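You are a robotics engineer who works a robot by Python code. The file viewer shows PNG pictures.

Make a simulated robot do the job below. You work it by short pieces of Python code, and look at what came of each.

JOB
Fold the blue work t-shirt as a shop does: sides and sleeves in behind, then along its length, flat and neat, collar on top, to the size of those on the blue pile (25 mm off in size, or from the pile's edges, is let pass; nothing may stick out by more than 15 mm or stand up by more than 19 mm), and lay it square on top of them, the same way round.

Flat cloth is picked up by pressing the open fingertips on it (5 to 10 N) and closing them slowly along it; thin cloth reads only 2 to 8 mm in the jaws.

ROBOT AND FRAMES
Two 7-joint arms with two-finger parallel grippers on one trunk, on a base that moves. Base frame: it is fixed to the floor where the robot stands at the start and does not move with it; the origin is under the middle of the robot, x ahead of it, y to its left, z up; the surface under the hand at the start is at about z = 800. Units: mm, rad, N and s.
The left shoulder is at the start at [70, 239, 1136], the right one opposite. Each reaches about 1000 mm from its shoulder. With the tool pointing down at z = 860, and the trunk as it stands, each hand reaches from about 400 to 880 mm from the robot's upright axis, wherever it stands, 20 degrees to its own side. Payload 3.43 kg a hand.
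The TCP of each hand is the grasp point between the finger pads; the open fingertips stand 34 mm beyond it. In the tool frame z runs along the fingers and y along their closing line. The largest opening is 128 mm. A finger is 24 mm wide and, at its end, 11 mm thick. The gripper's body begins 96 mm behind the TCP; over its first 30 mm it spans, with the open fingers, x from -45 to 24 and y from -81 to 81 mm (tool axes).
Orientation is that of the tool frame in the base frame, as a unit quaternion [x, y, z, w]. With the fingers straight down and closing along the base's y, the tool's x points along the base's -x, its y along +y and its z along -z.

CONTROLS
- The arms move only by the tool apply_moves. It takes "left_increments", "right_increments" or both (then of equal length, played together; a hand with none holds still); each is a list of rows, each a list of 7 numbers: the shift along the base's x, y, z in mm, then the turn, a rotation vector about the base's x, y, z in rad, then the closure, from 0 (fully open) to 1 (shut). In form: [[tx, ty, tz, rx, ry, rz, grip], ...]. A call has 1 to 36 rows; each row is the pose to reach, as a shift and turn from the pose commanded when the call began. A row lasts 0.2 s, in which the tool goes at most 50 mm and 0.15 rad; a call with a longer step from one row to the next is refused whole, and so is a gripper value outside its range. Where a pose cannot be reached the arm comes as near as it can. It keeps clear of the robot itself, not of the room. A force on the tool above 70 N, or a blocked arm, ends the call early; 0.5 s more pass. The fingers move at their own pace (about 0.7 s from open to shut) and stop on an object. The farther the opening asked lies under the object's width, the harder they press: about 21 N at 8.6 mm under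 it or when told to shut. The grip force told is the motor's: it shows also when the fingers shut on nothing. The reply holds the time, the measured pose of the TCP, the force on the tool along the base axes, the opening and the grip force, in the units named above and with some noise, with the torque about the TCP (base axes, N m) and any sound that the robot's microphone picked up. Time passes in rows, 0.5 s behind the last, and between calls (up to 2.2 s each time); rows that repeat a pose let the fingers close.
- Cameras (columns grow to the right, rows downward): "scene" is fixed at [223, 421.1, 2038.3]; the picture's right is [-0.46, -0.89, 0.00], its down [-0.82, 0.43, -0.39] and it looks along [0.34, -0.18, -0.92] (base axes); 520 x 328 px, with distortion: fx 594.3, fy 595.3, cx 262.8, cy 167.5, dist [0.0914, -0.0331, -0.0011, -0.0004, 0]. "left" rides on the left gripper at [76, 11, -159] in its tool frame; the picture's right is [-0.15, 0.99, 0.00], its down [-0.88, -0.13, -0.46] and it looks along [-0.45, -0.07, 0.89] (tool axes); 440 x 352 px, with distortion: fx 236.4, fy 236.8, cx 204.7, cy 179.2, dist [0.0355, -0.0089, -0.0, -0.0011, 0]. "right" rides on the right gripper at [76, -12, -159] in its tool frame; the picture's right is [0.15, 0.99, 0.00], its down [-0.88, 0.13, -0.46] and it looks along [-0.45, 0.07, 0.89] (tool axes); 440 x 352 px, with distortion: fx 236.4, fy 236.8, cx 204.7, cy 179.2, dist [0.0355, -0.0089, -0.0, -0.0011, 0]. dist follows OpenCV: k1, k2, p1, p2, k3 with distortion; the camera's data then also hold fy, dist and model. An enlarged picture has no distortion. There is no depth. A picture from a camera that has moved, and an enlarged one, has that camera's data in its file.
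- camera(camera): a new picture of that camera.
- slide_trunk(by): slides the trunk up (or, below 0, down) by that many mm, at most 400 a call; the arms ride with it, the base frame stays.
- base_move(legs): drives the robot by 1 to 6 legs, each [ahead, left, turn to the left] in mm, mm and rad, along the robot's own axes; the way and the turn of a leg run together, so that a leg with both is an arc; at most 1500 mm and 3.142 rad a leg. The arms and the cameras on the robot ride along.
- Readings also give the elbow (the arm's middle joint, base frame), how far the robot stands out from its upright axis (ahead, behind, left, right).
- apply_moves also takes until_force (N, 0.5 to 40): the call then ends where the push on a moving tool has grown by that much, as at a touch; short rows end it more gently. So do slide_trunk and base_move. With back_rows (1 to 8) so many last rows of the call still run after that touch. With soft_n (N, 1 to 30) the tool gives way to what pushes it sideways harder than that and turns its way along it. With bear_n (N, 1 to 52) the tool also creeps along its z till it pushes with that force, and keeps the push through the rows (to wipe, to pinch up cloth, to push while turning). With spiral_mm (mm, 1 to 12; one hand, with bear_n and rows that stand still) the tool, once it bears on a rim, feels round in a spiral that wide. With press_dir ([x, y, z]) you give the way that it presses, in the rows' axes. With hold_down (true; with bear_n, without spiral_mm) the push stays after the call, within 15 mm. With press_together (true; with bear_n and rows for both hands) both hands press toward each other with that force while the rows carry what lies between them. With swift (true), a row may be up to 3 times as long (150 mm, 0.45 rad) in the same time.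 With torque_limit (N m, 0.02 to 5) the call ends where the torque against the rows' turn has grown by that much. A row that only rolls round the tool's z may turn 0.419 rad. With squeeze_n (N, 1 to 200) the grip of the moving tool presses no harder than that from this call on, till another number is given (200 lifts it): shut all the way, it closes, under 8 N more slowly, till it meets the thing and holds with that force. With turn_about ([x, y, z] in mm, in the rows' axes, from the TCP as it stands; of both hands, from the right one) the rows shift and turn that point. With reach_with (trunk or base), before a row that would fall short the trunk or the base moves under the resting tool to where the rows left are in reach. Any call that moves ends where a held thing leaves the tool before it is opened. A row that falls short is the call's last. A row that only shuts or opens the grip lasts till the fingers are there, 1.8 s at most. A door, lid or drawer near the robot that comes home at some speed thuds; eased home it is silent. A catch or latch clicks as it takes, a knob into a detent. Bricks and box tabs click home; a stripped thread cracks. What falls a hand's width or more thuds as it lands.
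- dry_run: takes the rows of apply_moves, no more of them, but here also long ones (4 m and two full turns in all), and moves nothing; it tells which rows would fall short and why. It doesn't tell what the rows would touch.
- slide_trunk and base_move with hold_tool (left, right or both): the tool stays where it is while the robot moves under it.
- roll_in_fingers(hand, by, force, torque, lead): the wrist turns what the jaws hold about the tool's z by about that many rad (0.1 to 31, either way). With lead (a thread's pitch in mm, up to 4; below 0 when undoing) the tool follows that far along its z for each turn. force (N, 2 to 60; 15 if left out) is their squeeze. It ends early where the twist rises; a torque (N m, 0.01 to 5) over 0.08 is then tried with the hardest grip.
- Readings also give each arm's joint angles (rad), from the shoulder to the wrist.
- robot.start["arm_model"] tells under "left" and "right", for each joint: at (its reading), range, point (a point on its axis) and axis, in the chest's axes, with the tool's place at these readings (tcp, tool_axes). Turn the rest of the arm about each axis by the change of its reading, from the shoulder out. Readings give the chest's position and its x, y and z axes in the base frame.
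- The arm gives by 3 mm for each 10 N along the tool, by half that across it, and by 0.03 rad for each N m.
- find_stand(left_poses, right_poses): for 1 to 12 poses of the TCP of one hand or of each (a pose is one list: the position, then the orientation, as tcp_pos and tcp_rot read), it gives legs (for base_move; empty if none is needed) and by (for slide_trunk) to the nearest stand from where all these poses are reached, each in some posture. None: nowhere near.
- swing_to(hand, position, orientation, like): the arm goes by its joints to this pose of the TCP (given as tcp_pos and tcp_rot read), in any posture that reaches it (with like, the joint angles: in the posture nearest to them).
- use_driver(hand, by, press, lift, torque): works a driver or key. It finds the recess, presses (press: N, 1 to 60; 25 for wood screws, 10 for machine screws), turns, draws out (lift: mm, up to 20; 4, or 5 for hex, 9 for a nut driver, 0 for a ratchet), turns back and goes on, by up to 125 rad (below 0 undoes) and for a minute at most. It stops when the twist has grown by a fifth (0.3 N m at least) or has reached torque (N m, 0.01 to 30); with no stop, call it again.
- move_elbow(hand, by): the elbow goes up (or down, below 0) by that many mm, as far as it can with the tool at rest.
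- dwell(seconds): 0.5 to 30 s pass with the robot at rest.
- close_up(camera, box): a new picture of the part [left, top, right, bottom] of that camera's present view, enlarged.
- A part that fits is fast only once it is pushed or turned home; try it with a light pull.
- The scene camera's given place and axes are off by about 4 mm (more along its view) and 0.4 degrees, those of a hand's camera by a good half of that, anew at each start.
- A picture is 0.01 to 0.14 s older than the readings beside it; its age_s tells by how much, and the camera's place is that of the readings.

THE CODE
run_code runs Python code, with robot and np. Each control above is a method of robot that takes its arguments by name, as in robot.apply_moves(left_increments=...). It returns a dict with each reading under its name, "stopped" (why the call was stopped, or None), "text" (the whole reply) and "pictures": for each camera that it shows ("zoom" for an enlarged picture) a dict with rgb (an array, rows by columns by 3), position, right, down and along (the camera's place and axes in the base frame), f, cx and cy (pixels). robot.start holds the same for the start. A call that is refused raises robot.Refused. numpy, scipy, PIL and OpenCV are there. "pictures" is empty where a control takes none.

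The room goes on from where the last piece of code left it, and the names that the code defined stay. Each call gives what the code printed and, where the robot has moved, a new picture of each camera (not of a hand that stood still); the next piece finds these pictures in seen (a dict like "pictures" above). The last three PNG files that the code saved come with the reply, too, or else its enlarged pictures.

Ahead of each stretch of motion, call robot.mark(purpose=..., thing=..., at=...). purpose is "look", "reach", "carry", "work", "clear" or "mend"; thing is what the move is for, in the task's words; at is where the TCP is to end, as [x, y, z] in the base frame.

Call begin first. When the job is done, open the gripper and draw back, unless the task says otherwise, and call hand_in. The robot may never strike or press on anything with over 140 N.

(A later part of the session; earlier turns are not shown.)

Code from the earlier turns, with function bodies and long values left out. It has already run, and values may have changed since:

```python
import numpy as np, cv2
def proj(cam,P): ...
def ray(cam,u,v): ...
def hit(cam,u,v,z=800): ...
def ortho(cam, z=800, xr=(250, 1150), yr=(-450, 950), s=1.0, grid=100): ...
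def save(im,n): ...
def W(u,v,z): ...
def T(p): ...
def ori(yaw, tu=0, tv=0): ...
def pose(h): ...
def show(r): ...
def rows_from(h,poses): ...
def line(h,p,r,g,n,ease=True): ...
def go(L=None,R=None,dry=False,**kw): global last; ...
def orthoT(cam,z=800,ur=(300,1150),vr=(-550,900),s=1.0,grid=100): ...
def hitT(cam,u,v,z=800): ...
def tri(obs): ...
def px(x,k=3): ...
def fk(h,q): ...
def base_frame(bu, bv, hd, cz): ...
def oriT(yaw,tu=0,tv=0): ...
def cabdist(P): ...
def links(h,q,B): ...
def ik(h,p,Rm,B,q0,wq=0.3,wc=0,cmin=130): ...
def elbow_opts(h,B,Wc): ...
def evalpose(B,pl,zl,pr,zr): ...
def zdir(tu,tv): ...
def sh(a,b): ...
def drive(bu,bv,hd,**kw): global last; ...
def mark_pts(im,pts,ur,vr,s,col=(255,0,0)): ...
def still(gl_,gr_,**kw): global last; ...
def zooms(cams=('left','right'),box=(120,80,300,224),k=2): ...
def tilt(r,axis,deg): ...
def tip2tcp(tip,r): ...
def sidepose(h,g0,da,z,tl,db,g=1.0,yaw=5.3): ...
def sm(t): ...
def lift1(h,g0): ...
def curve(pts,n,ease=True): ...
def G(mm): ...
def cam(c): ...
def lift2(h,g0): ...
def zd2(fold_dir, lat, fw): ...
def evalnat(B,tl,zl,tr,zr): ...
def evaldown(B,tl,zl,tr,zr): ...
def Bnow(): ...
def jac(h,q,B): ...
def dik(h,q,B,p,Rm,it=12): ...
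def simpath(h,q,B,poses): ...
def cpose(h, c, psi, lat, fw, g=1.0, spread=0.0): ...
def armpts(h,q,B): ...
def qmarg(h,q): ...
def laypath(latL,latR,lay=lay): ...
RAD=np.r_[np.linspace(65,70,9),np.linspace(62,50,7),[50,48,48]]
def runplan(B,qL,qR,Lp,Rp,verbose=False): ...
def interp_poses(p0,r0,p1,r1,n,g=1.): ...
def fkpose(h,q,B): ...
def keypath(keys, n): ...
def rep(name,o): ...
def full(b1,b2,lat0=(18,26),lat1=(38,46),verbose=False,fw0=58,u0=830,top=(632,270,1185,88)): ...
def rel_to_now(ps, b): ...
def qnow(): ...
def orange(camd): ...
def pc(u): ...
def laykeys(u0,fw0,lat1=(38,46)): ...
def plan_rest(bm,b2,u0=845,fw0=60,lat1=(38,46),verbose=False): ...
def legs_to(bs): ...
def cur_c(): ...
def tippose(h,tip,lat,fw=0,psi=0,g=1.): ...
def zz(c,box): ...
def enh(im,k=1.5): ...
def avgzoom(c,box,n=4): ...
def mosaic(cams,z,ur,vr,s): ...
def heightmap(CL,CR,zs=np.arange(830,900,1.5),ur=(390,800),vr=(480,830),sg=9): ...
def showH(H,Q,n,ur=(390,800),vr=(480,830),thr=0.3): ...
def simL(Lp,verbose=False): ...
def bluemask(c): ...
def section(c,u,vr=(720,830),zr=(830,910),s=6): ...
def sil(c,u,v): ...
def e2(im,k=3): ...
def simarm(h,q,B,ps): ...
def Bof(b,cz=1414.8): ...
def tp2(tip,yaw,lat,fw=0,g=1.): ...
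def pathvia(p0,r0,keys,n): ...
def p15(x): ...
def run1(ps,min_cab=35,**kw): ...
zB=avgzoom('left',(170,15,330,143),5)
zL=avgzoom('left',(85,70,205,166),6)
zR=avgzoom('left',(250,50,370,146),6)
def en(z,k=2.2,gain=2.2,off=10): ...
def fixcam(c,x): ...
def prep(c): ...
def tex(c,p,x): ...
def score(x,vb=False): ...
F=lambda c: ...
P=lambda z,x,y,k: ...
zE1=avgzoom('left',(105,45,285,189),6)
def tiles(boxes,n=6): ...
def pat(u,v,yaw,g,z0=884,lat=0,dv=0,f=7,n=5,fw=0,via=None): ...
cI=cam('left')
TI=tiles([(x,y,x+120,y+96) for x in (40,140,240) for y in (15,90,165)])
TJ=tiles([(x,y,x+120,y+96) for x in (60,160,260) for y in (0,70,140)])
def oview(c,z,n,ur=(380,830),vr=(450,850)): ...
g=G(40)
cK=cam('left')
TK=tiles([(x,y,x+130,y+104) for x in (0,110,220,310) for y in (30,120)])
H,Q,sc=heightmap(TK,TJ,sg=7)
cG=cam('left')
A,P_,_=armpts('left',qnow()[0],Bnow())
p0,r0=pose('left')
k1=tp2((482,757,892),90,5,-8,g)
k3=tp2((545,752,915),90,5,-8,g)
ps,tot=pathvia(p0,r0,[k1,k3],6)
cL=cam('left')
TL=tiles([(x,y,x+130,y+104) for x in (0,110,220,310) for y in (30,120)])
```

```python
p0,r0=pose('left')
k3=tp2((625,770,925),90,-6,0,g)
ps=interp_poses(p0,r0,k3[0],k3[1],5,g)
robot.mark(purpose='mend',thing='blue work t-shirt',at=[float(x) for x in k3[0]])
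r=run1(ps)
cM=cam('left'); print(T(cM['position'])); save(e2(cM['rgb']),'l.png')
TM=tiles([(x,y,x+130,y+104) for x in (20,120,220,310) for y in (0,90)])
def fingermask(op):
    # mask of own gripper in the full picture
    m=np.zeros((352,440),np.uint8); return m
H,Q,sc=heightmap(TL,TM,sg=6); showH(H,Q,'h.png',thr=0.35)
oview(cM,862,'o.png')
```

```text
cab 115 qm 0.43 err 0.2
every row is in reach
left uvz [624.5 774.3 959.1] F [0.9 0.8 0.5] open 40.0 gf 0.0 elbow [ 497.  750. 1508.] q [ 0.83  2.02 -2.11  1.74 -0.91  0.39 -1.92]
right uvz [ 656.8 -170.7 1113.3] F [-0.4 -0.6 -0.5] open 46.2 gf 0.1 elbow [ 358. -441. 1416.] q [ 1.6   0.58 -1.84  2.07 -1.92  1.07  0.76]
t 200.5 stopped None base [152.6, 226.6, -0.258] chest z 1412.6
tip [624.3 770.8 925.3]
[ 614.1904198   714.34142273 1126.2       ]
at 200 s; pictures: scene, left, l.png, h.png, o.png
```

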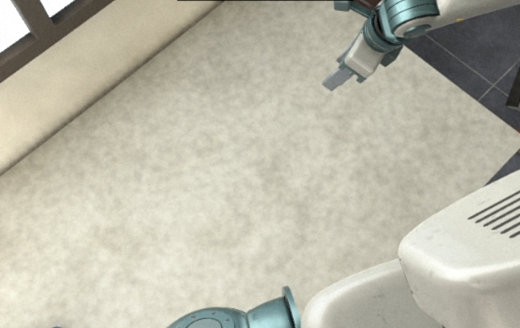

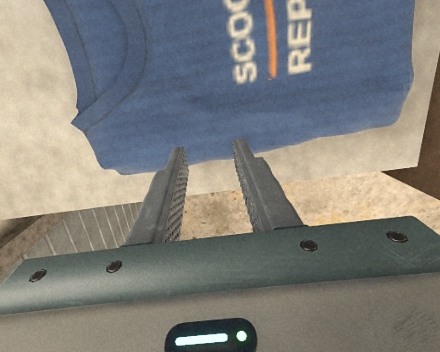

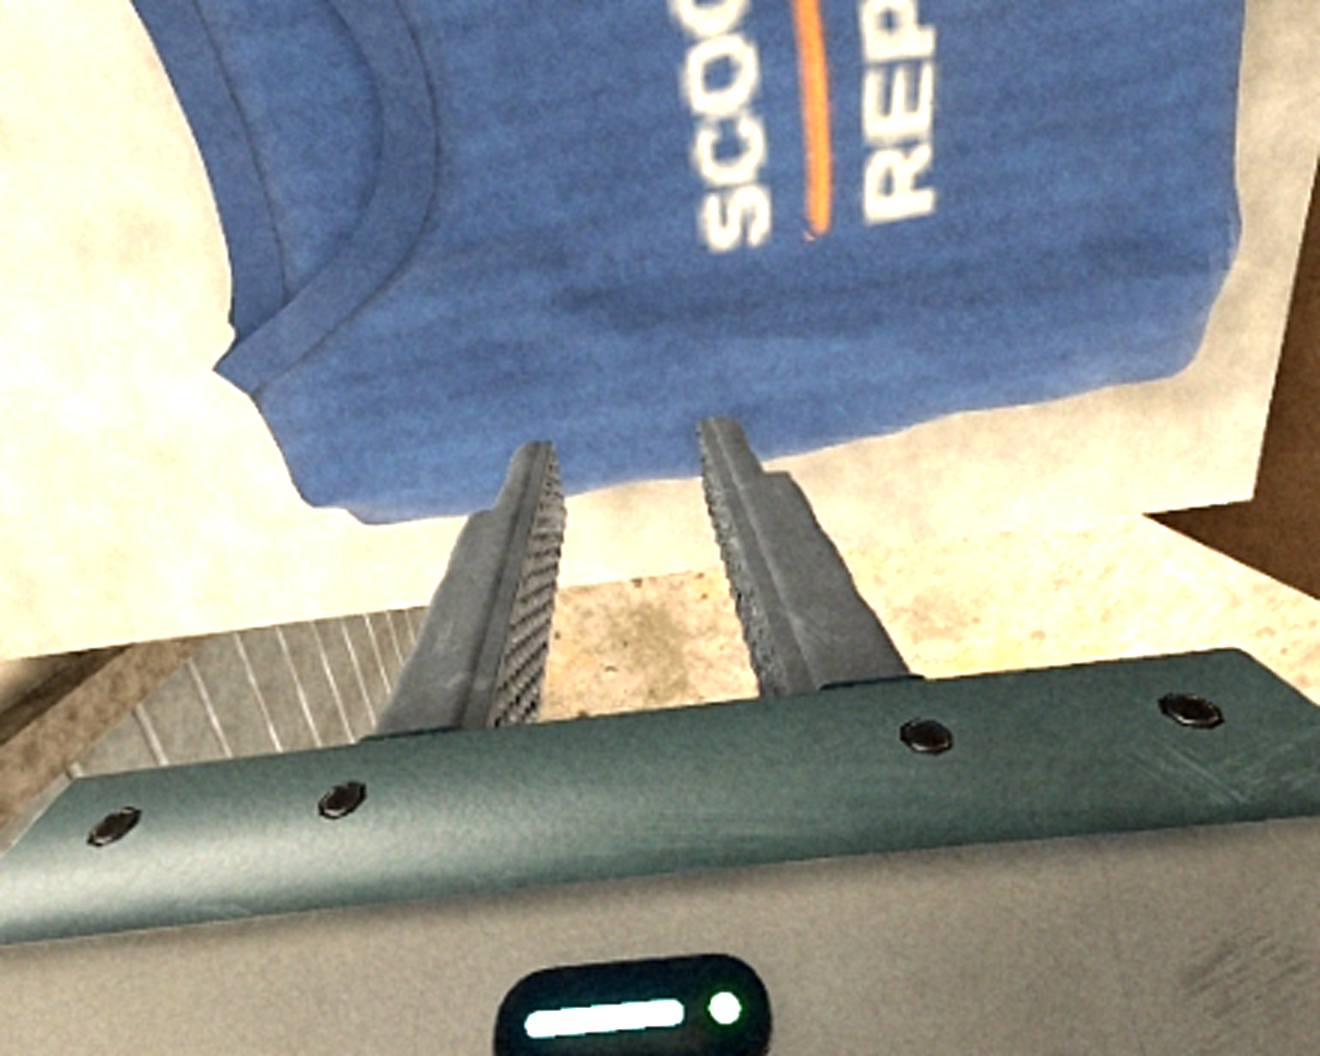

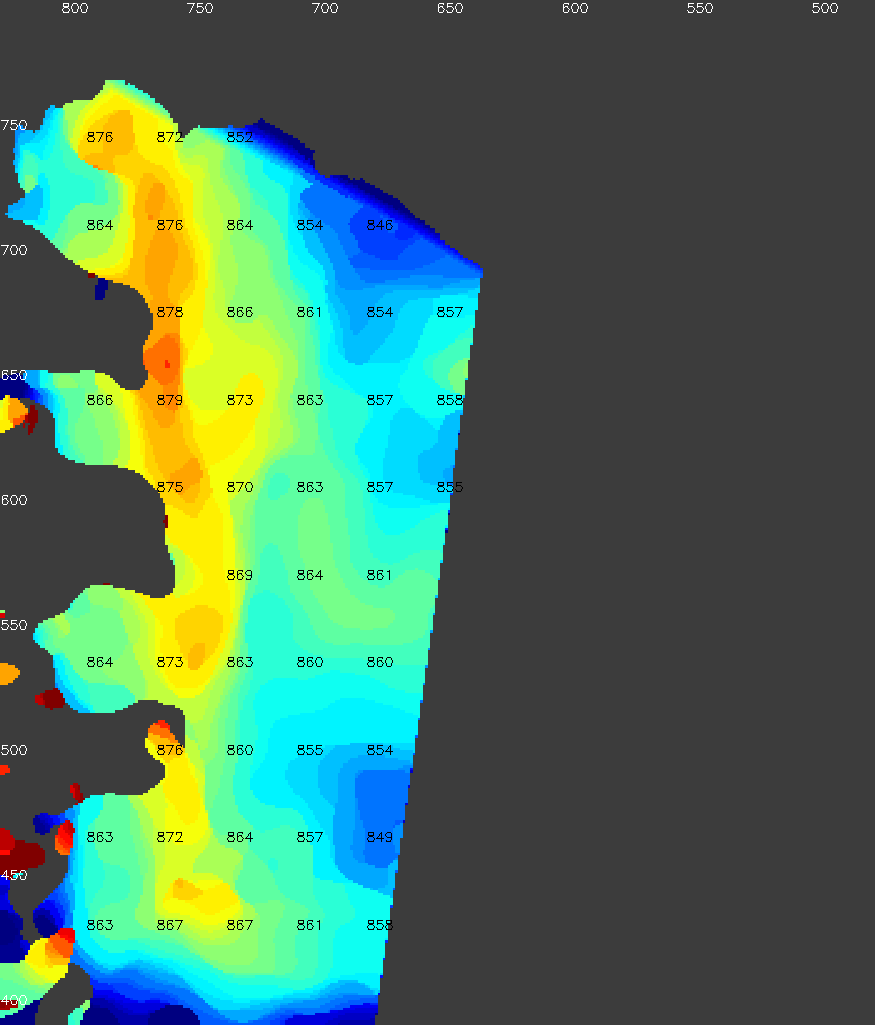

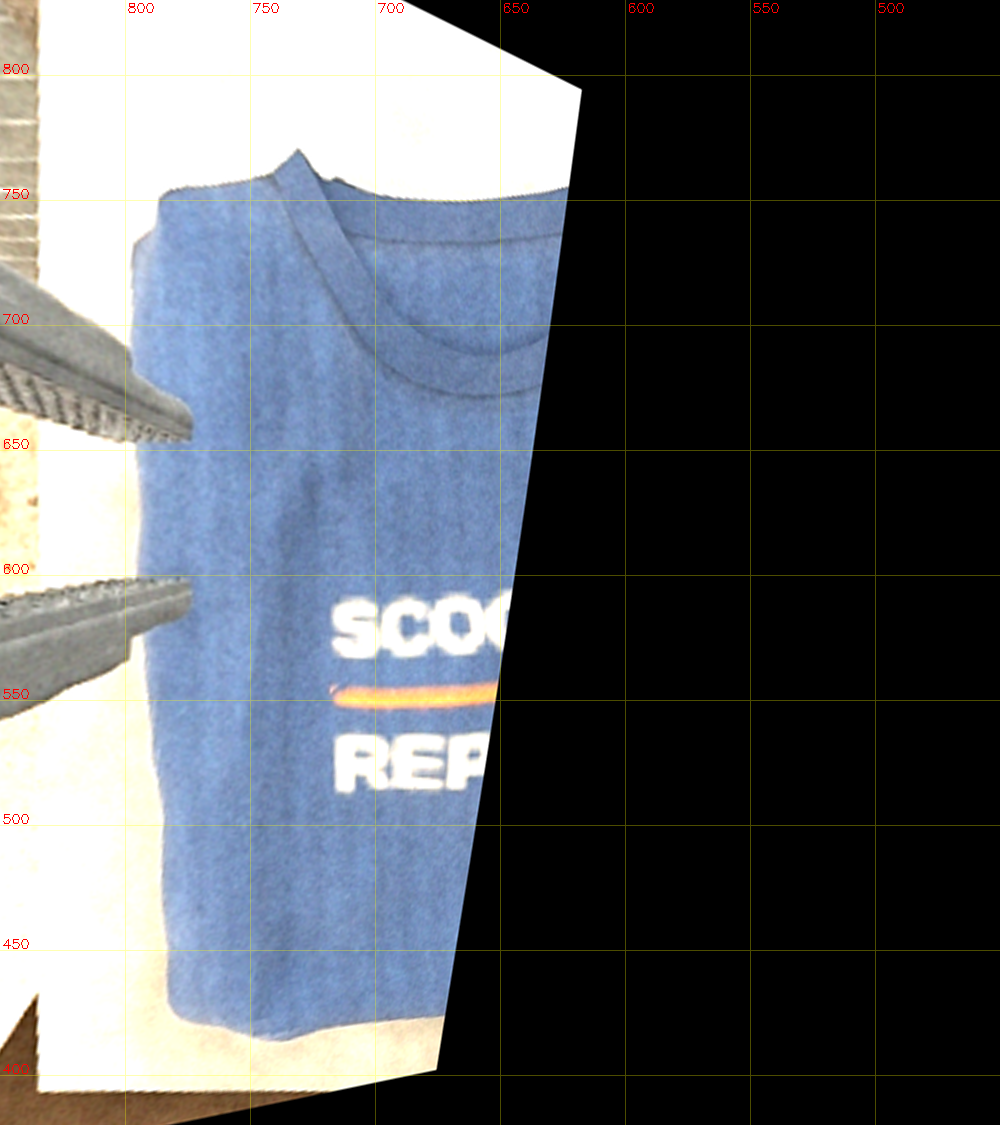

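```python
g=G(52)
r=pat(585,772,90,g,889,0,0,n=4,fw=0,f=8)
cG=cam('left'); save(e2(cG['rgb']),'l.png')
A,P_,_=armpts('left',qnow()[0],Bnow()); print((cabdist(A)-RAD).min())
```

```text
every row is in reach
cab 126 qm 0.43 err 0.1
every row is in reach
left uvz [584.7 772.1 922.2] F [0.9 0.3 0.5] open 51.9 gf 0.1 elbow [ 554.  735. 1496.] q [ 0.56  1.89 -2.12  1.82 -1.    0.05 -1.76]
right uvz [ 656.9 -170.6 1113.4] F [-0.4 -0.4 -0.6] open 46.2 gf 0.1 elbow [ 358. -441. 1416.] q [ 1.6   0.58 -1.84  2.07 -1.92  1.07  0.76]
t 201.8 stopped None base [152.6, 226.6, -0.256] chest z 1412.6
tip [584.7 772.  888.2]
left uvz [585.4 772.6 884. ] F [ 0.7 -0.5  6. ] open 51.9 gf 0.0 elbow [ 561.  738. 1459.] q [ 0.72  1.82 -2.28  1.74 -0.98  0.03 -1.77]
right uvz [ 657.1 -170.5 1113.2] F [-0.3  0.1  0. ] open 46.2 gf 0.1 elbow [ 358. -440. 1416.] q [ 1.6   0.58 -1.84  2.07 -1.92  1.07  0.76]
t 204.8 stopped stopped in row 11 (left hand): the force on the tool changed by as much as was asked; the commanded pose now lies on the row's line, as far along as the tool got base [152.6, 226.6, -0.258] chest z 1412.6
pat tip [585.4 772.5 850. ]
156.11436792671134
at 206 s; pictures: scene, left, l.png
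```

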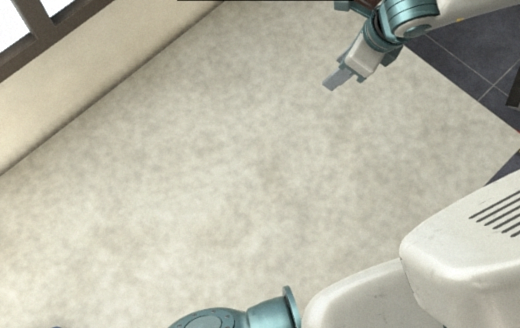

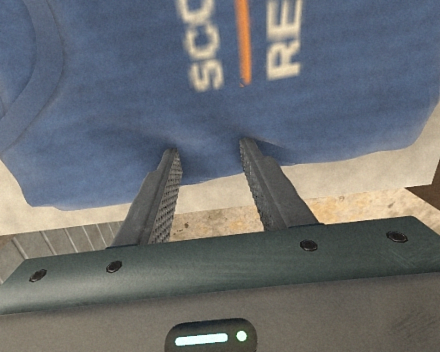

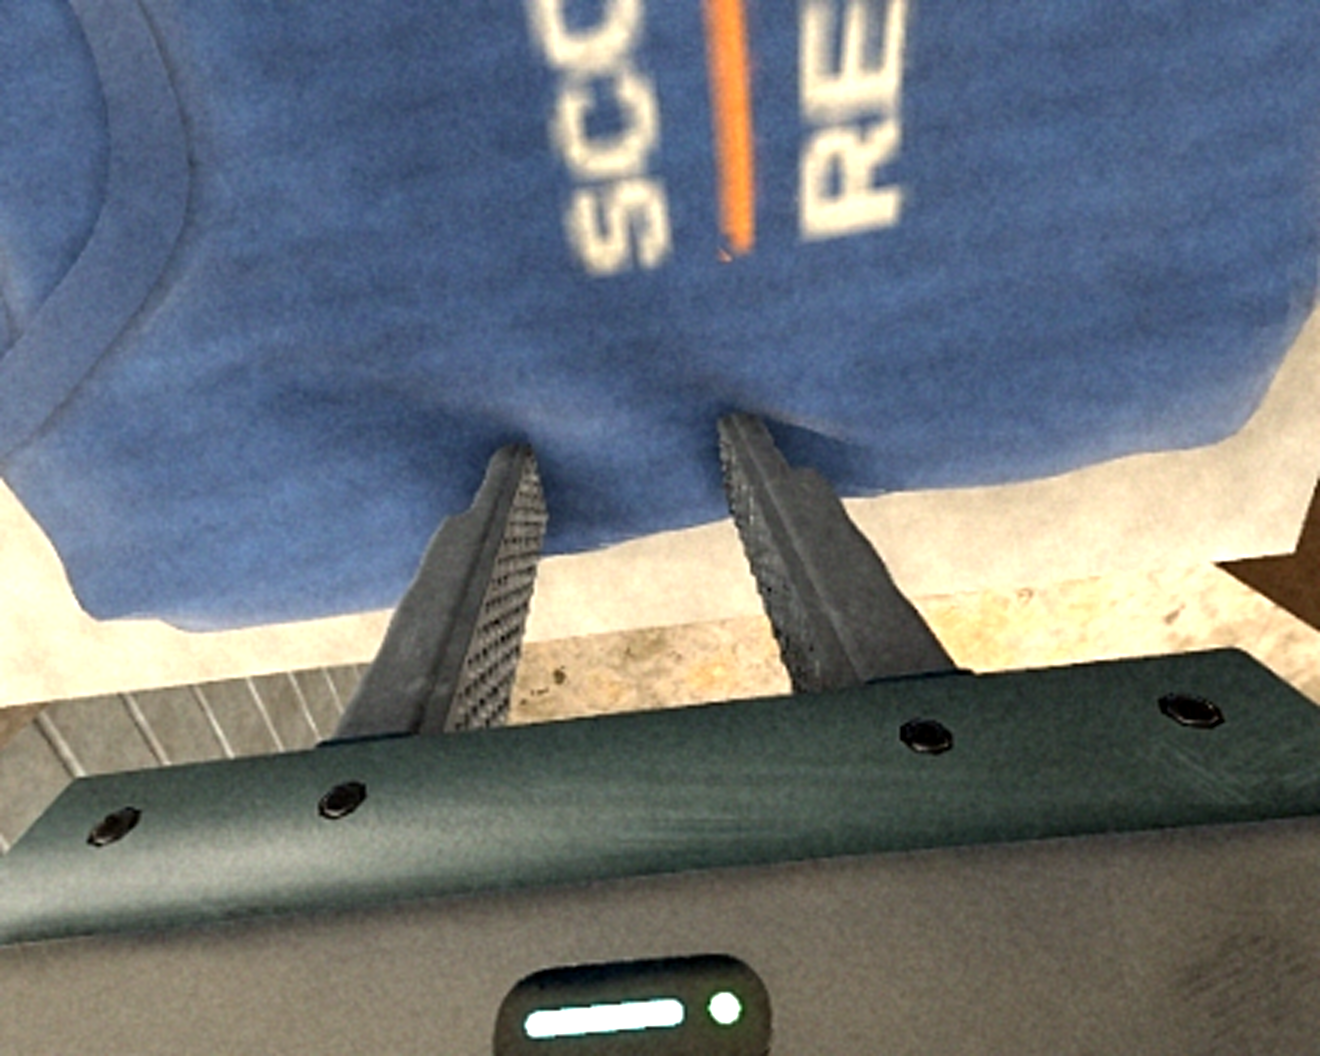

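```python
g0=g; g=G(56)
via=[tp2((587,772,887),90,0,0,g0),tp2((640,773,898),90,0,0,g)]
p0,r0=pose('left')
k=tp2((698,775,889),90,0,0,g)
ps,_=pathvia(p0,r0,via+[k],8)
ps=[(p,r_,g0 if i<3 else g) for i,(p,r_,_) in enumerate(ps)]
k2=tp2((698,774,843),90,0,0,g)
robot.mark(purpose='mend',thing='blue work t-shirt',at=[float(x) for x in k2[0]])
run1(ps)
cN=cam('left'); save(e2(cN['rgb']),'n.png')
ps2=[(k[0]+(k2[0]-k[0])*i/11,k[1],g) for i in range(1,12)]
r=go(ps2,until_force=8); p,rr=pose('left'); print('pat tip',T(p+34*rr.apply([0,0,1])).round(1))
cG=cam('left'); save(e2(cG['rgb']),'l.png')
```

```text
cab 156 qm 0.38 err 0.0
every row is in reach
left uvz [698.  774.1 922.5] F [ 0.7 -0.5  1. ] open 56.1 gf 0.1 elbow [ 577.  729. 1476.] q [ 0.55  1.83 -1.87  1.62 -1.    0.32 -1.69]
right uvz [ 657.1 -170.8 1113.2] F [0.1 0.3 0.2] open 46.2 gf 0.1 elbow [ 358. -441. 1416.] q [ 1.6   0.59 -1.84  2.07 -1.92  1.07  0.76]
t 209.1 stopped None base [152.6, 226.6, -0.258] chest z 1412.6
tip [698.  774.  888.5]
left uvz [697.5 774.7 883.2] F [ 1.3 -0.6  5.6] open 56.1 gf 0.0 elbow [ 596.  723. 1442.] q [ 0.56  1.74 -1.93  1.55 -0.94  0.26 -1.72]
right uvz [ 657.1 -170.6 1113.1] F [-0.9 -0.6  0.1] open 46.2 gf 0.1 elbow [ 358. -440. 1416.] q [ 1.6   0.58 -1.84  2.07 -1.92  1.07  0.76]
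t 212.1 stopped stopped in row 11 (left hand): the force on the tool changed by as much as was asked; the commanded pose now lies on the row's line, as far along as the tool got base [152.6, 226.6, -0.258] chest z 1412.6
pat tip [697.4 775.  849.2]
at 212 s; pictures: scene, left, n.png, l.png
```

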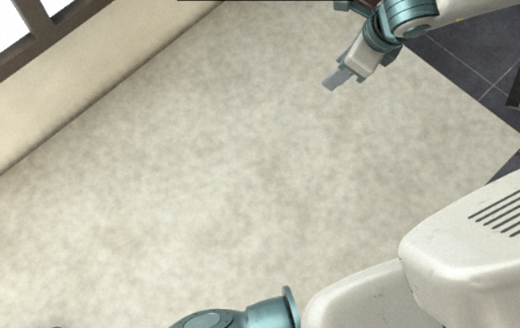

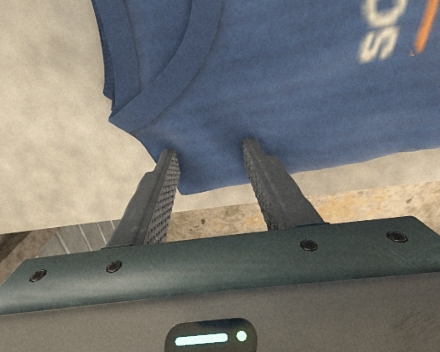

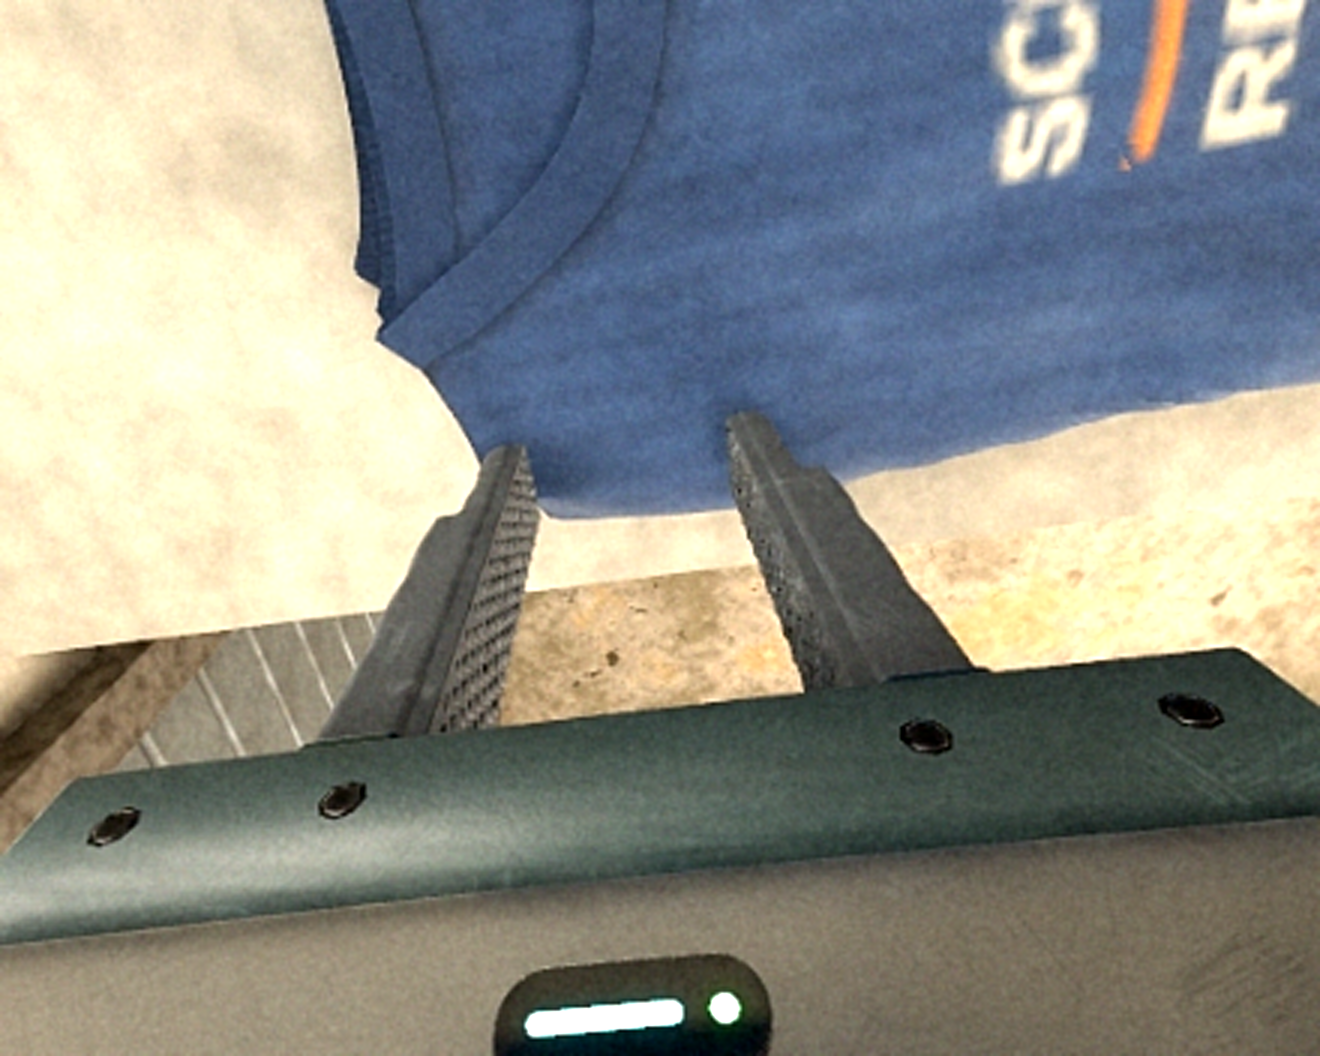

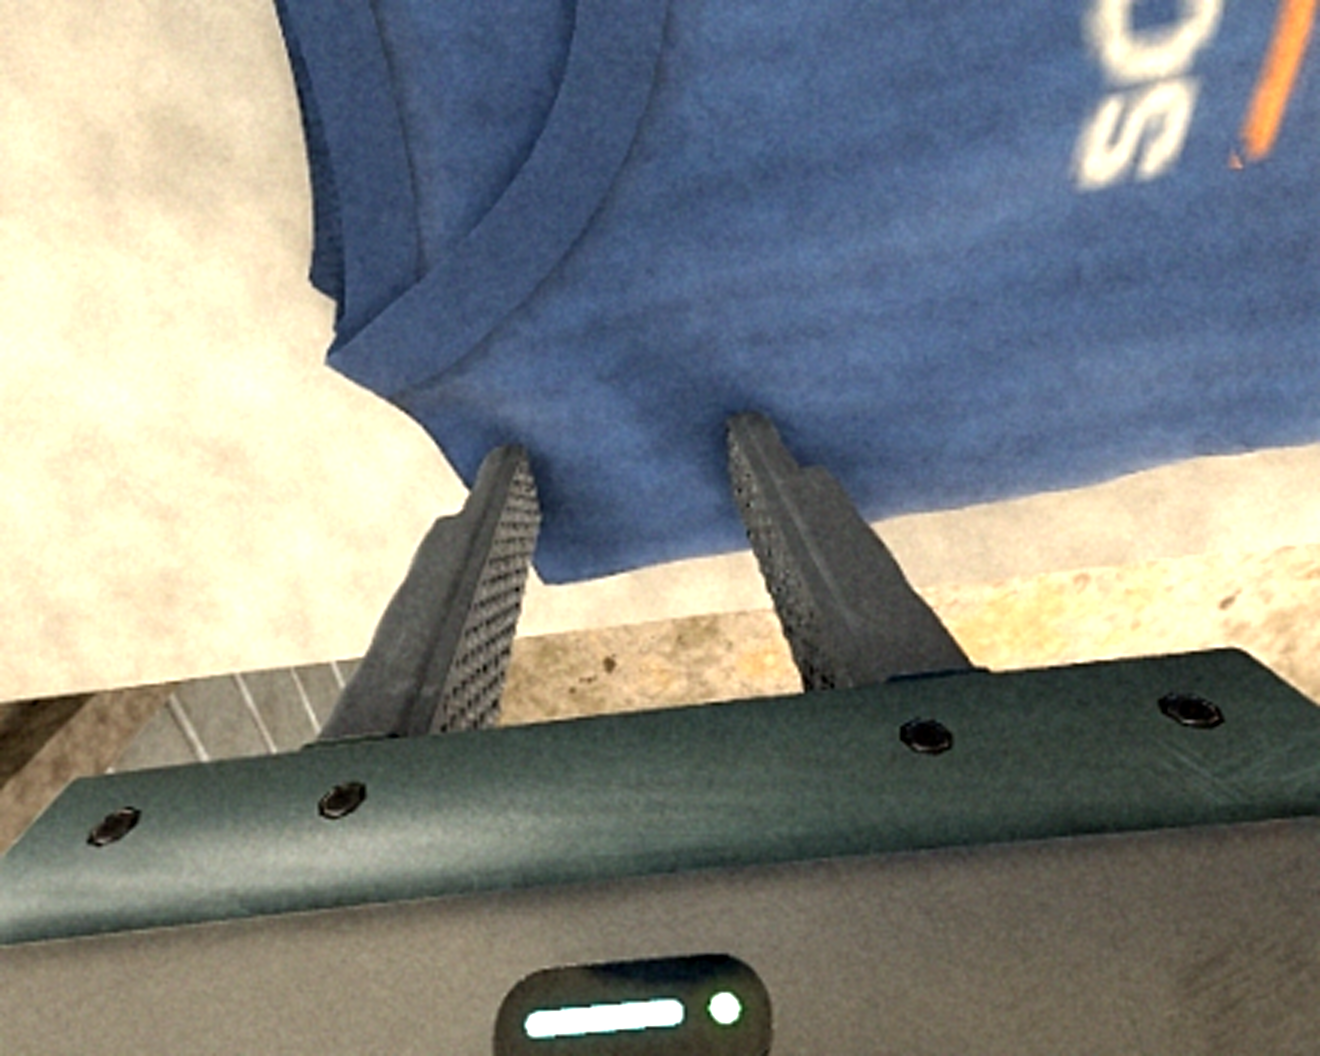

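```python
p0,r0=pose('left')
k1=tp2((697,776,890),90,0,0,g); k3=tp2((680,790,965),90,-3,0,g)
ps,tot=pathvia(p0,r0,[k1,k3],6)
robot.mark(purpose='clear',thing='blue work t-shirt',at=[float(x) for x in k3[0]])
r=run1(ps)
cO=cam('left'); print(T(cO['position'])); 
TO=tiles([(x,y,x+120,y+96) for x in (100,200,300) for y in (0,80)])
oview(cO,860,'o.png')
```

```text
cab 136 qm 0.56 err 0.0
every row is in reach
left uvz [679.8 789.8 997.9] F [0.6 0.5 0.2] open 56.1 gf 0.1 elbow [ 521.  737. 1531.] q [ 0.65  2.02 -1.87  1.69 -0.89  0.46 -1.88]
right uvz [ 656.9 -170.6 1113.3] F [-0.8  0.  -0.3] open 46.2 gf 0.1 elbow [ 358. -441. 1416.] q [ 1.6   0.58 -1.84  2.07 -1.92  1.07  0.76]
t 214.0 stopped None base [152.6, 226.6, -0.258] chest z 1412.6
tip [680.  788.1 963.9]
[ 668.44331538  721.80555839 1161.8       ]
at 214 s; pictures: scene, left, o.png
```

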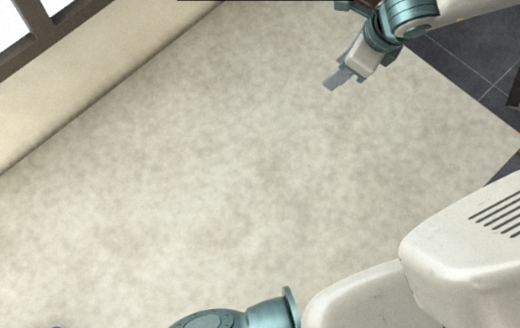

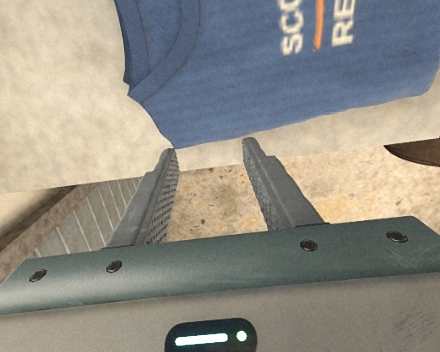

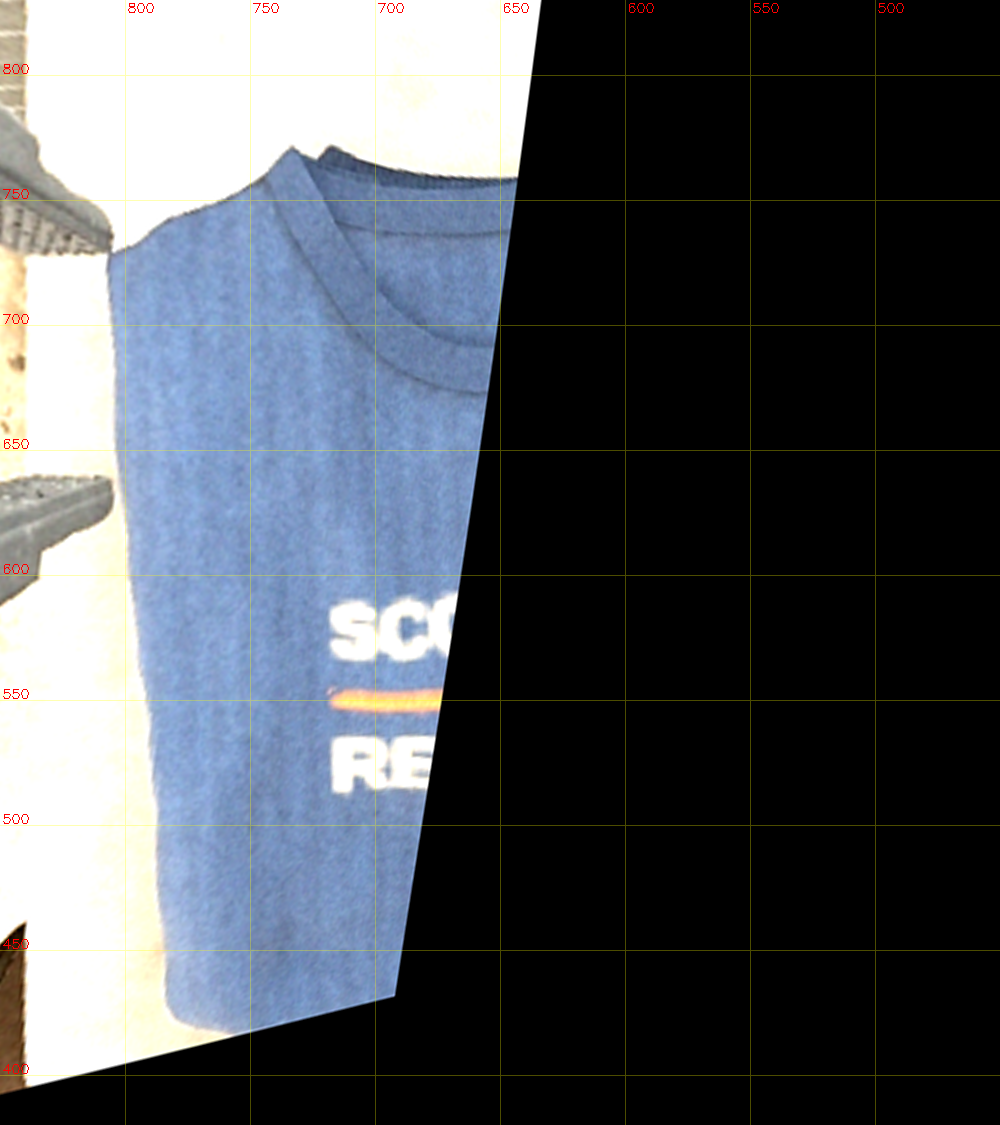

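```python
p0,r0=pose('left')
k3=tp2((600,765,975),90,-3,-3,g)
ps=interp_poses(p0,r0,k3[0],k3[1],5,g)
robot.mark(purpose='look',thing='blue work t-shirt',at=[float(x) for x in k3[0]])
r=run1(ps)
cP=cam('left'); print(T(cP['position'])); 
TP=tiles([(x,y,x+120,y+96) for x in (30,130,230,320) for y in (0,80)])
H,Q,sc=heightmap(TO,TP,sg=6); showH(H,Q,'h.png',thr=0.35)
oview(cP,860,'o.png')
```

```text
cab 130 qm 0.48 err 0.1
every row is in reach
left uvz [ 601.6  767.1 1009.6] F [0.8 0.1 0.5] open 56.1 gf 0.0 elbow [ 505.  730. 1565.] q [ 0.58  2.1  -1.93  1.88 -0.94  0.35 -1.85]
right uvz [ 656.7 -170.7 1113.4] F [-0.6 -0.2 -0.4] open 46.2 gf 0.1 elbow [ 358. -441. 1416.] q [ 1.6   0.58 -1.84  2.07 -1.92  1.07  0.76]
t 215.4 stopped None base [152.6, 226.6, -0.258] chest z 1412.6
tip [599.8 765.3 975.7]
[ 598.93160427  699.66121331 1174.        ]
at 215 s; pictures: scene, left, h.png, o.png
```

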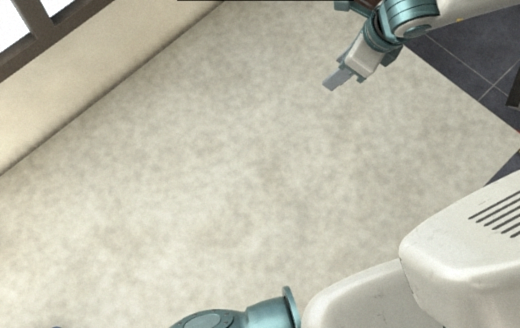

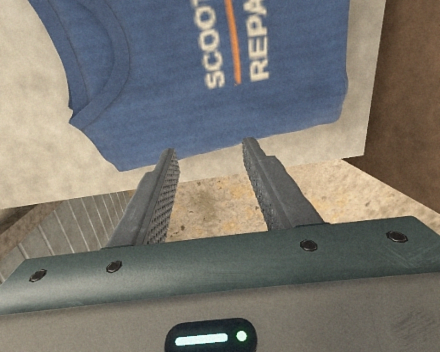

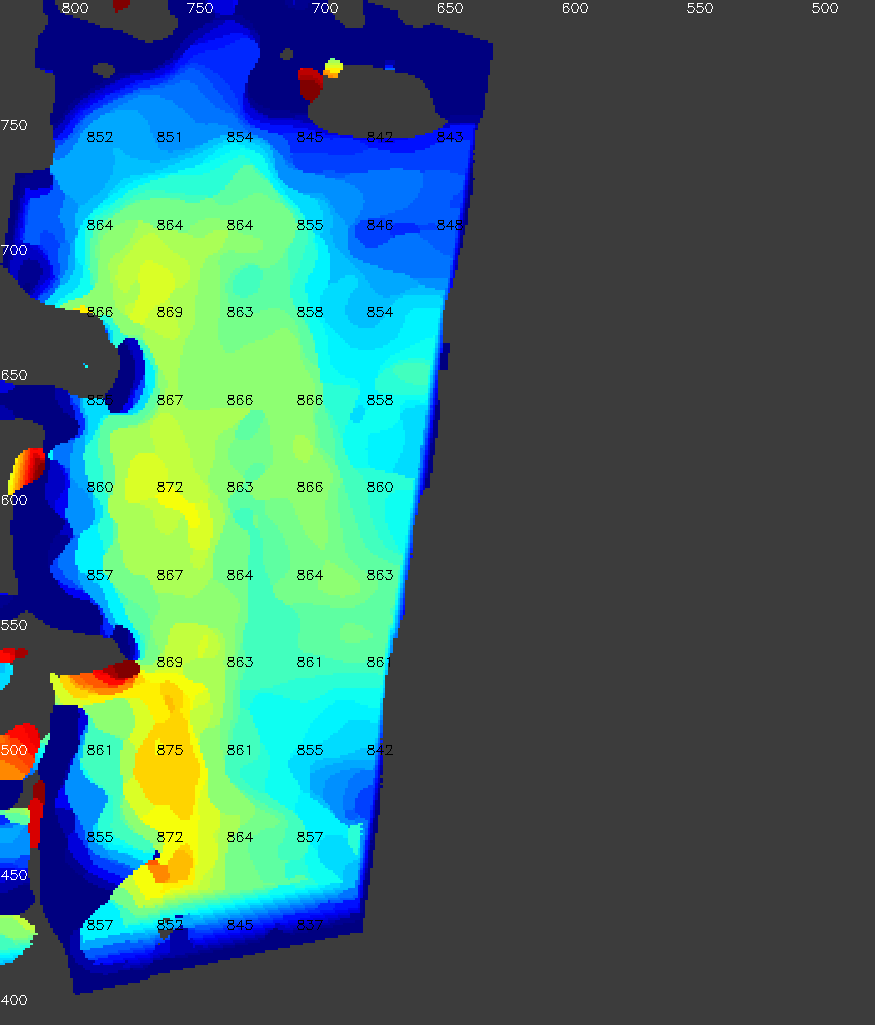

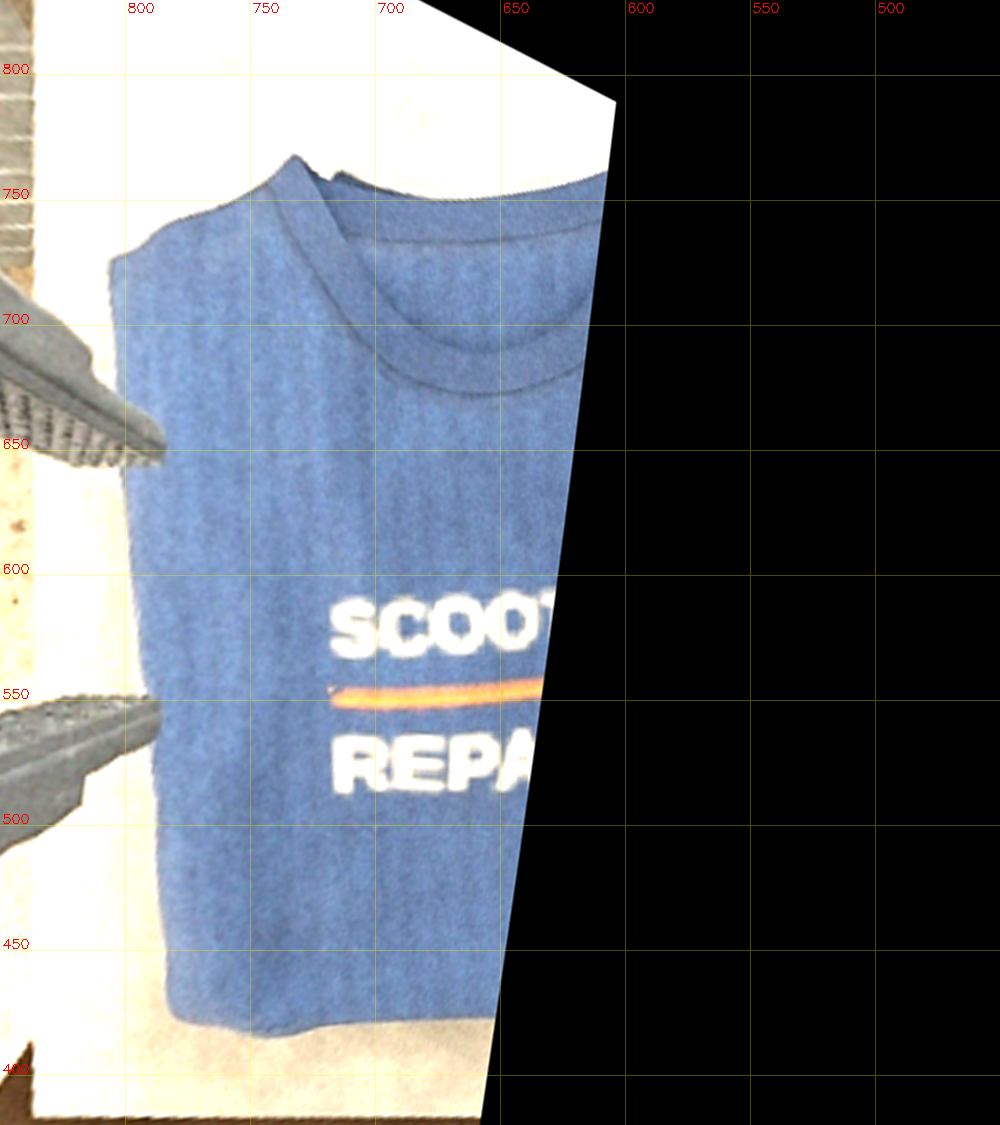

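```python
def outline(cams,z,ur=(390,800),vr=(470,840),s=2.):
    acc=0;w=0
    for c in cams:
        cc=dict(c); rgb=c['rgb'].astype(np.float32); b=(rgb[...,2]-rgb[...,0]); one=np.ones_like(b); one[:2]=0;one[-2:]=0;one[:,:2]=0;one[:,-2:]=0
        cc['rgb']=np.dstack([b,one,one]); im=orthoT(cc,z,ur,vr,s,0); m=(im[...,1]>0.99)
        acc=acc+im[...,0]*m; w=w+m
    return acc/np.maximum(w,1),w>0
def edges(cams,z,side,us=range(430,760,20)):
    b,m=outline(cams,z); out=[]
    for u in us:
        row=b[int((800-u)*2)]>18; idx=np.where(np.convolve(row.astype(float),np.ones(12),'same')>=6)[0]
        out.append(840-(idx.min() if side=='L' else idx.max())/2 if len(idx) else np.nan)
    return np.array(out)
us_=list(range(430,760,20)); print('u  ',us_)
for z in (850,856): print('L O',z,edges(TO,z,'L')); print('L P',z,edges(TP,z,'L'))
for z in (850,858): print('R I',z,edges(TI,z,'R'))
# the pile as seen before the shirt was laid, and its static corners
print('pile right corner',tri([P(zR,647,248,2.2),P(zE1,128,320,2.2)]),'lower',tri([P(zR,688,130,2.2),P(zE1,112,228,2.2)]))
print('pile left corner',tri([P(zL,100,428,2.2),P(zB,490,67,1.5)]),'lower',tri([P(zL,147,252,2.2),P(zB,520,74,1.5)]))
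print('hem right corner',tri([P(zR,718,368,2.2),P(zE1,158,286,2.2)]))
oview(cI,856,'o.png')
```

```text
u   [430, 450, 470, 490, 510, 530, 550, 570, 590, 610, 630, 650, 670, 690, 710, 730, 750]
L O 850 [786.  787.  789.5 790.  791.5 793.  795.  797.5 800.  801.5 803.  806.5
 807.  807.  809.5 808.  769. ]
L P 850 [786.5 786.5 790.  790.5 791.5 793.  791.5 798.  800.  801.5 802.  787.5
 800.5 807.  809.5 807.5 770. ]
L O 856 [784.5 784.5 788.  788.5 789.5 791.5 793.  796.5 798.  800.  801.  805.
 805.  805.5 808.  805.  764.5]
L P 856 [785.  784.5 788.  788.5 789.  791.5 787.5 796.  798.  799.5 800.5 785.5
 801.  805.5 807.5 801.  761. ]
R I 850 [505.5 508.5 509.  509.  507.5 508.5 507.5 507.5 507.5 505.5 504.5 505.
 505.  504.  502.5 501.5 516. ]
R I 858 [506.5 508.  510.  510.  508.5 509.5 508.5 508.5 508.  506.5 505.5 506.
 506.  505.  503.  502.5 528. ]
pile right corner (array([750.4, 519.3, 833. ]), [0.9, 0.9]) lower (array([752.6, 508.1, 813.7]), [0.6, 0.6])
pile left corner (array([740.8, 791.7, 834. ]), [0.5, 0.5]) lower (array([756.1, 779.1, 815.5]), [0.8, 0.8])
hem right corner (array([737.1, 507.7, 843.4]), [0.1, 0.1])
at 215 s; pictures: o.png
```

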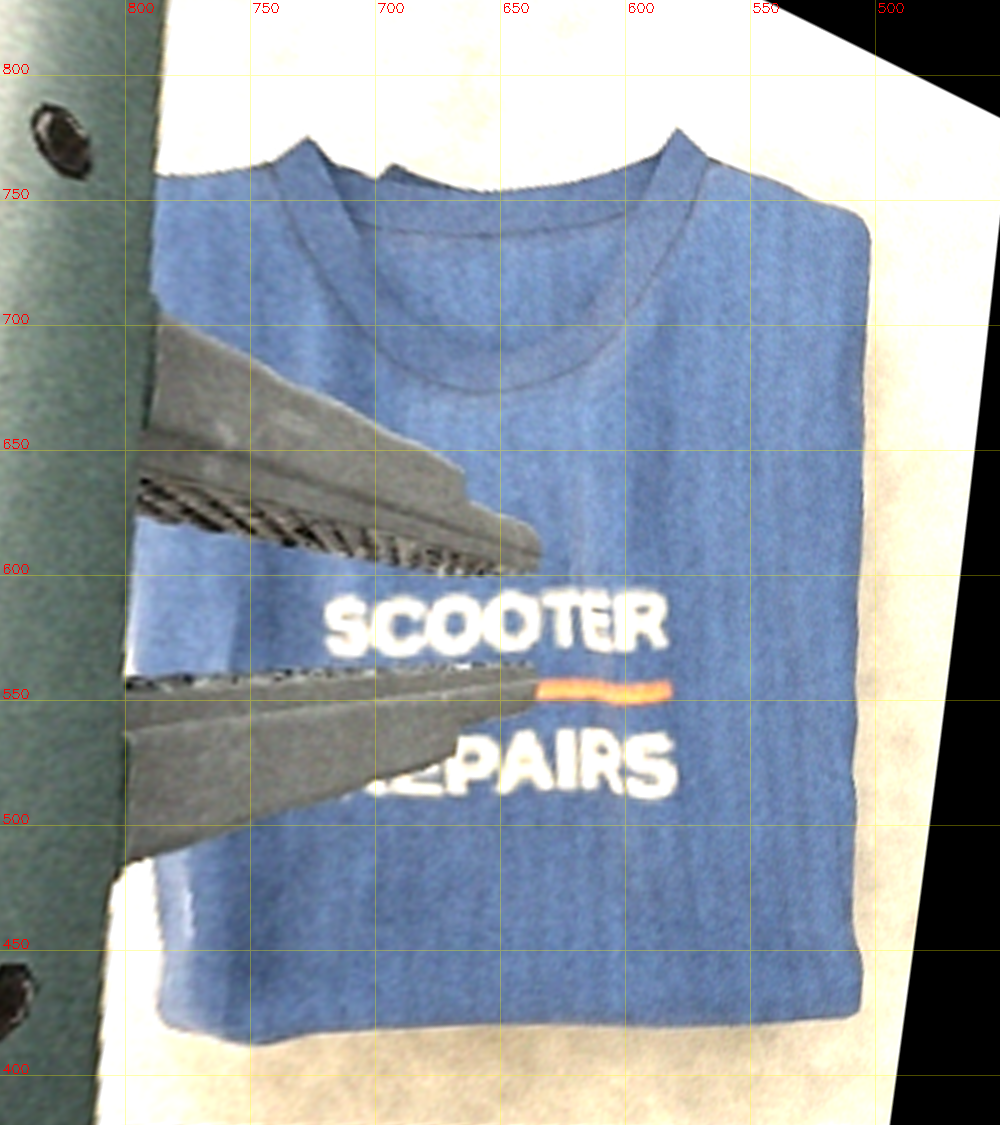

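```python
g=G(50)
p0,r0=pose('left')
for fw in (0,-8):
  for lat in (-35,-45):
    k1=tp2((660,785,945),135,0,0,g); k=tp2((703,789,880),180,0,fw,g); k2=tp2((703,789,850),180,0,fw,g); k3=tp2((703,768,851),180,0,fw,g); k4=tp2((703,770,858),180,lat,fw,g); k5=tp2((703,810,905),180,lat,fw,g)
    ps,_=pathvia(p0,r0,[k1,k],15); ps+=interp_poses(k[0],k[1],k2[0],k2[1],2,g)+interp_poses(k2[0],k2[1],k3[0],k3[1],2,g)+interp_poses(k3[0],k3[1],k4[0],k4[1],9,g)+interp_poses(k4[0],k4[1],k5[0],k5[1],3,g)
    o,q=simarm('left',qnow()[0],Bnow(),ps); print(fw,lat,'cab %.0f qm %.2f err %.1f'%(o[:,0].min(),o[:,1].min(),o[:,2].max()),np.round(q,2),end=' ')
    go(ps,dry=True)
```

```text
0 -35 cab 131 qm 0.40 err 0.1 [ 0.2   1.44 -2.16  0.66  0.68  1.44 -1.37] every row is in reach
0 -45 cab 131 qm 0.03 err 36.3 [-0.24  1.16 -2.46  0.06  1.53  1.91 -1.2 ] left hand would fall short: row 29, 30, 31 (row 29: the arm is stretched; short by 17.0 mm and 0.035 rad; the last pose is in reach with the trunk moved by -100.0 mm; with reach_with the robot looks for a place from which the rows are in reach)
-8 -35 cab 131 qm 0.43 err 0.2 [-0.14  1.39 -1.54  0.47  0.3   1.53 -1.12] every row is in reach
-8 -45 cab 131 qm 0.09 err 35.3 [-0.32  1.28 -1.09  0.32  0.08  1.72 -1.02] left hand would fall short: row 28, 29, 30, 31 (row 28: the arm is stretched; short by 5.0 mm and 0.087 rad; the last pose is in reach with the trunk moved by -100.0 mm; with reach_with the robot looks for a place from which the rows are in reach)
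at 215 s; pictures: scene
```

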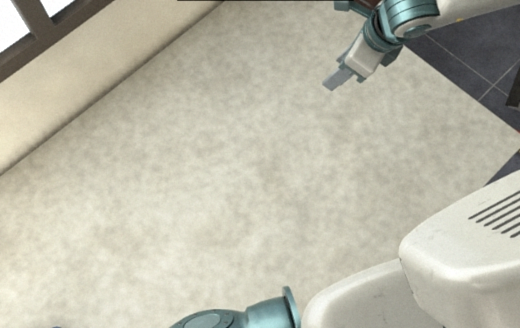

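```python
k1=tp2((660,785,945),135,0,0,g); k=tp2((703,789,885),180,0,0,g)
ps,_=pathvia(p0,r0,[k1,k],16)
robot.mark(purpose='mend',thing='blue work t-shirt',at=[float(x) for x in k[0]])
r=run1(ps)
cQ=cam('left'); print(T(cQ['position'])); save(e2(cQ['rgb']),'l.png')
TQ=tiles([(120,70,250,174),(220,70,350,174),(140,150,270,254)])
zQ=avgzoom('left',(130,80,290,208),6); save(en(zQ,2.2,1.8,15),'a.png')
H,Q,sc=heightmap(TO,TQ,sg=5); showH(H,Q,'h.png',thr=0.35)
```

```text
cab 131 qm 0.48 err 0.2
every row is in reach
left uvz [703.2 788.4 918.4] F [0.1 0.4 0.8] open 49.9 gf 0.0 elbow [ 616.  709. 1476.] q [ 0.11  1.79 -1.58  1.56 -0.4   0.26 -0.63]
right uvz [ 657.2 -170.8 1113.2] F [-0.8  0.  -0.4] open 46.2 gf 0.0 elbow [ 358. -441. 1416.] q [ 1.6   0.59 -1.84  2.07 -1.92  1.07  0.76]
t 219.2 stopped None base [152.6, 226.6, -0.258] chest z 1412.6
tip [703.2 788.2 884.4]
[ 780.37467873  778.03704334 1078.4       ]
at 219 s; pictures: scene, left, l.png, a.png, h.png
```

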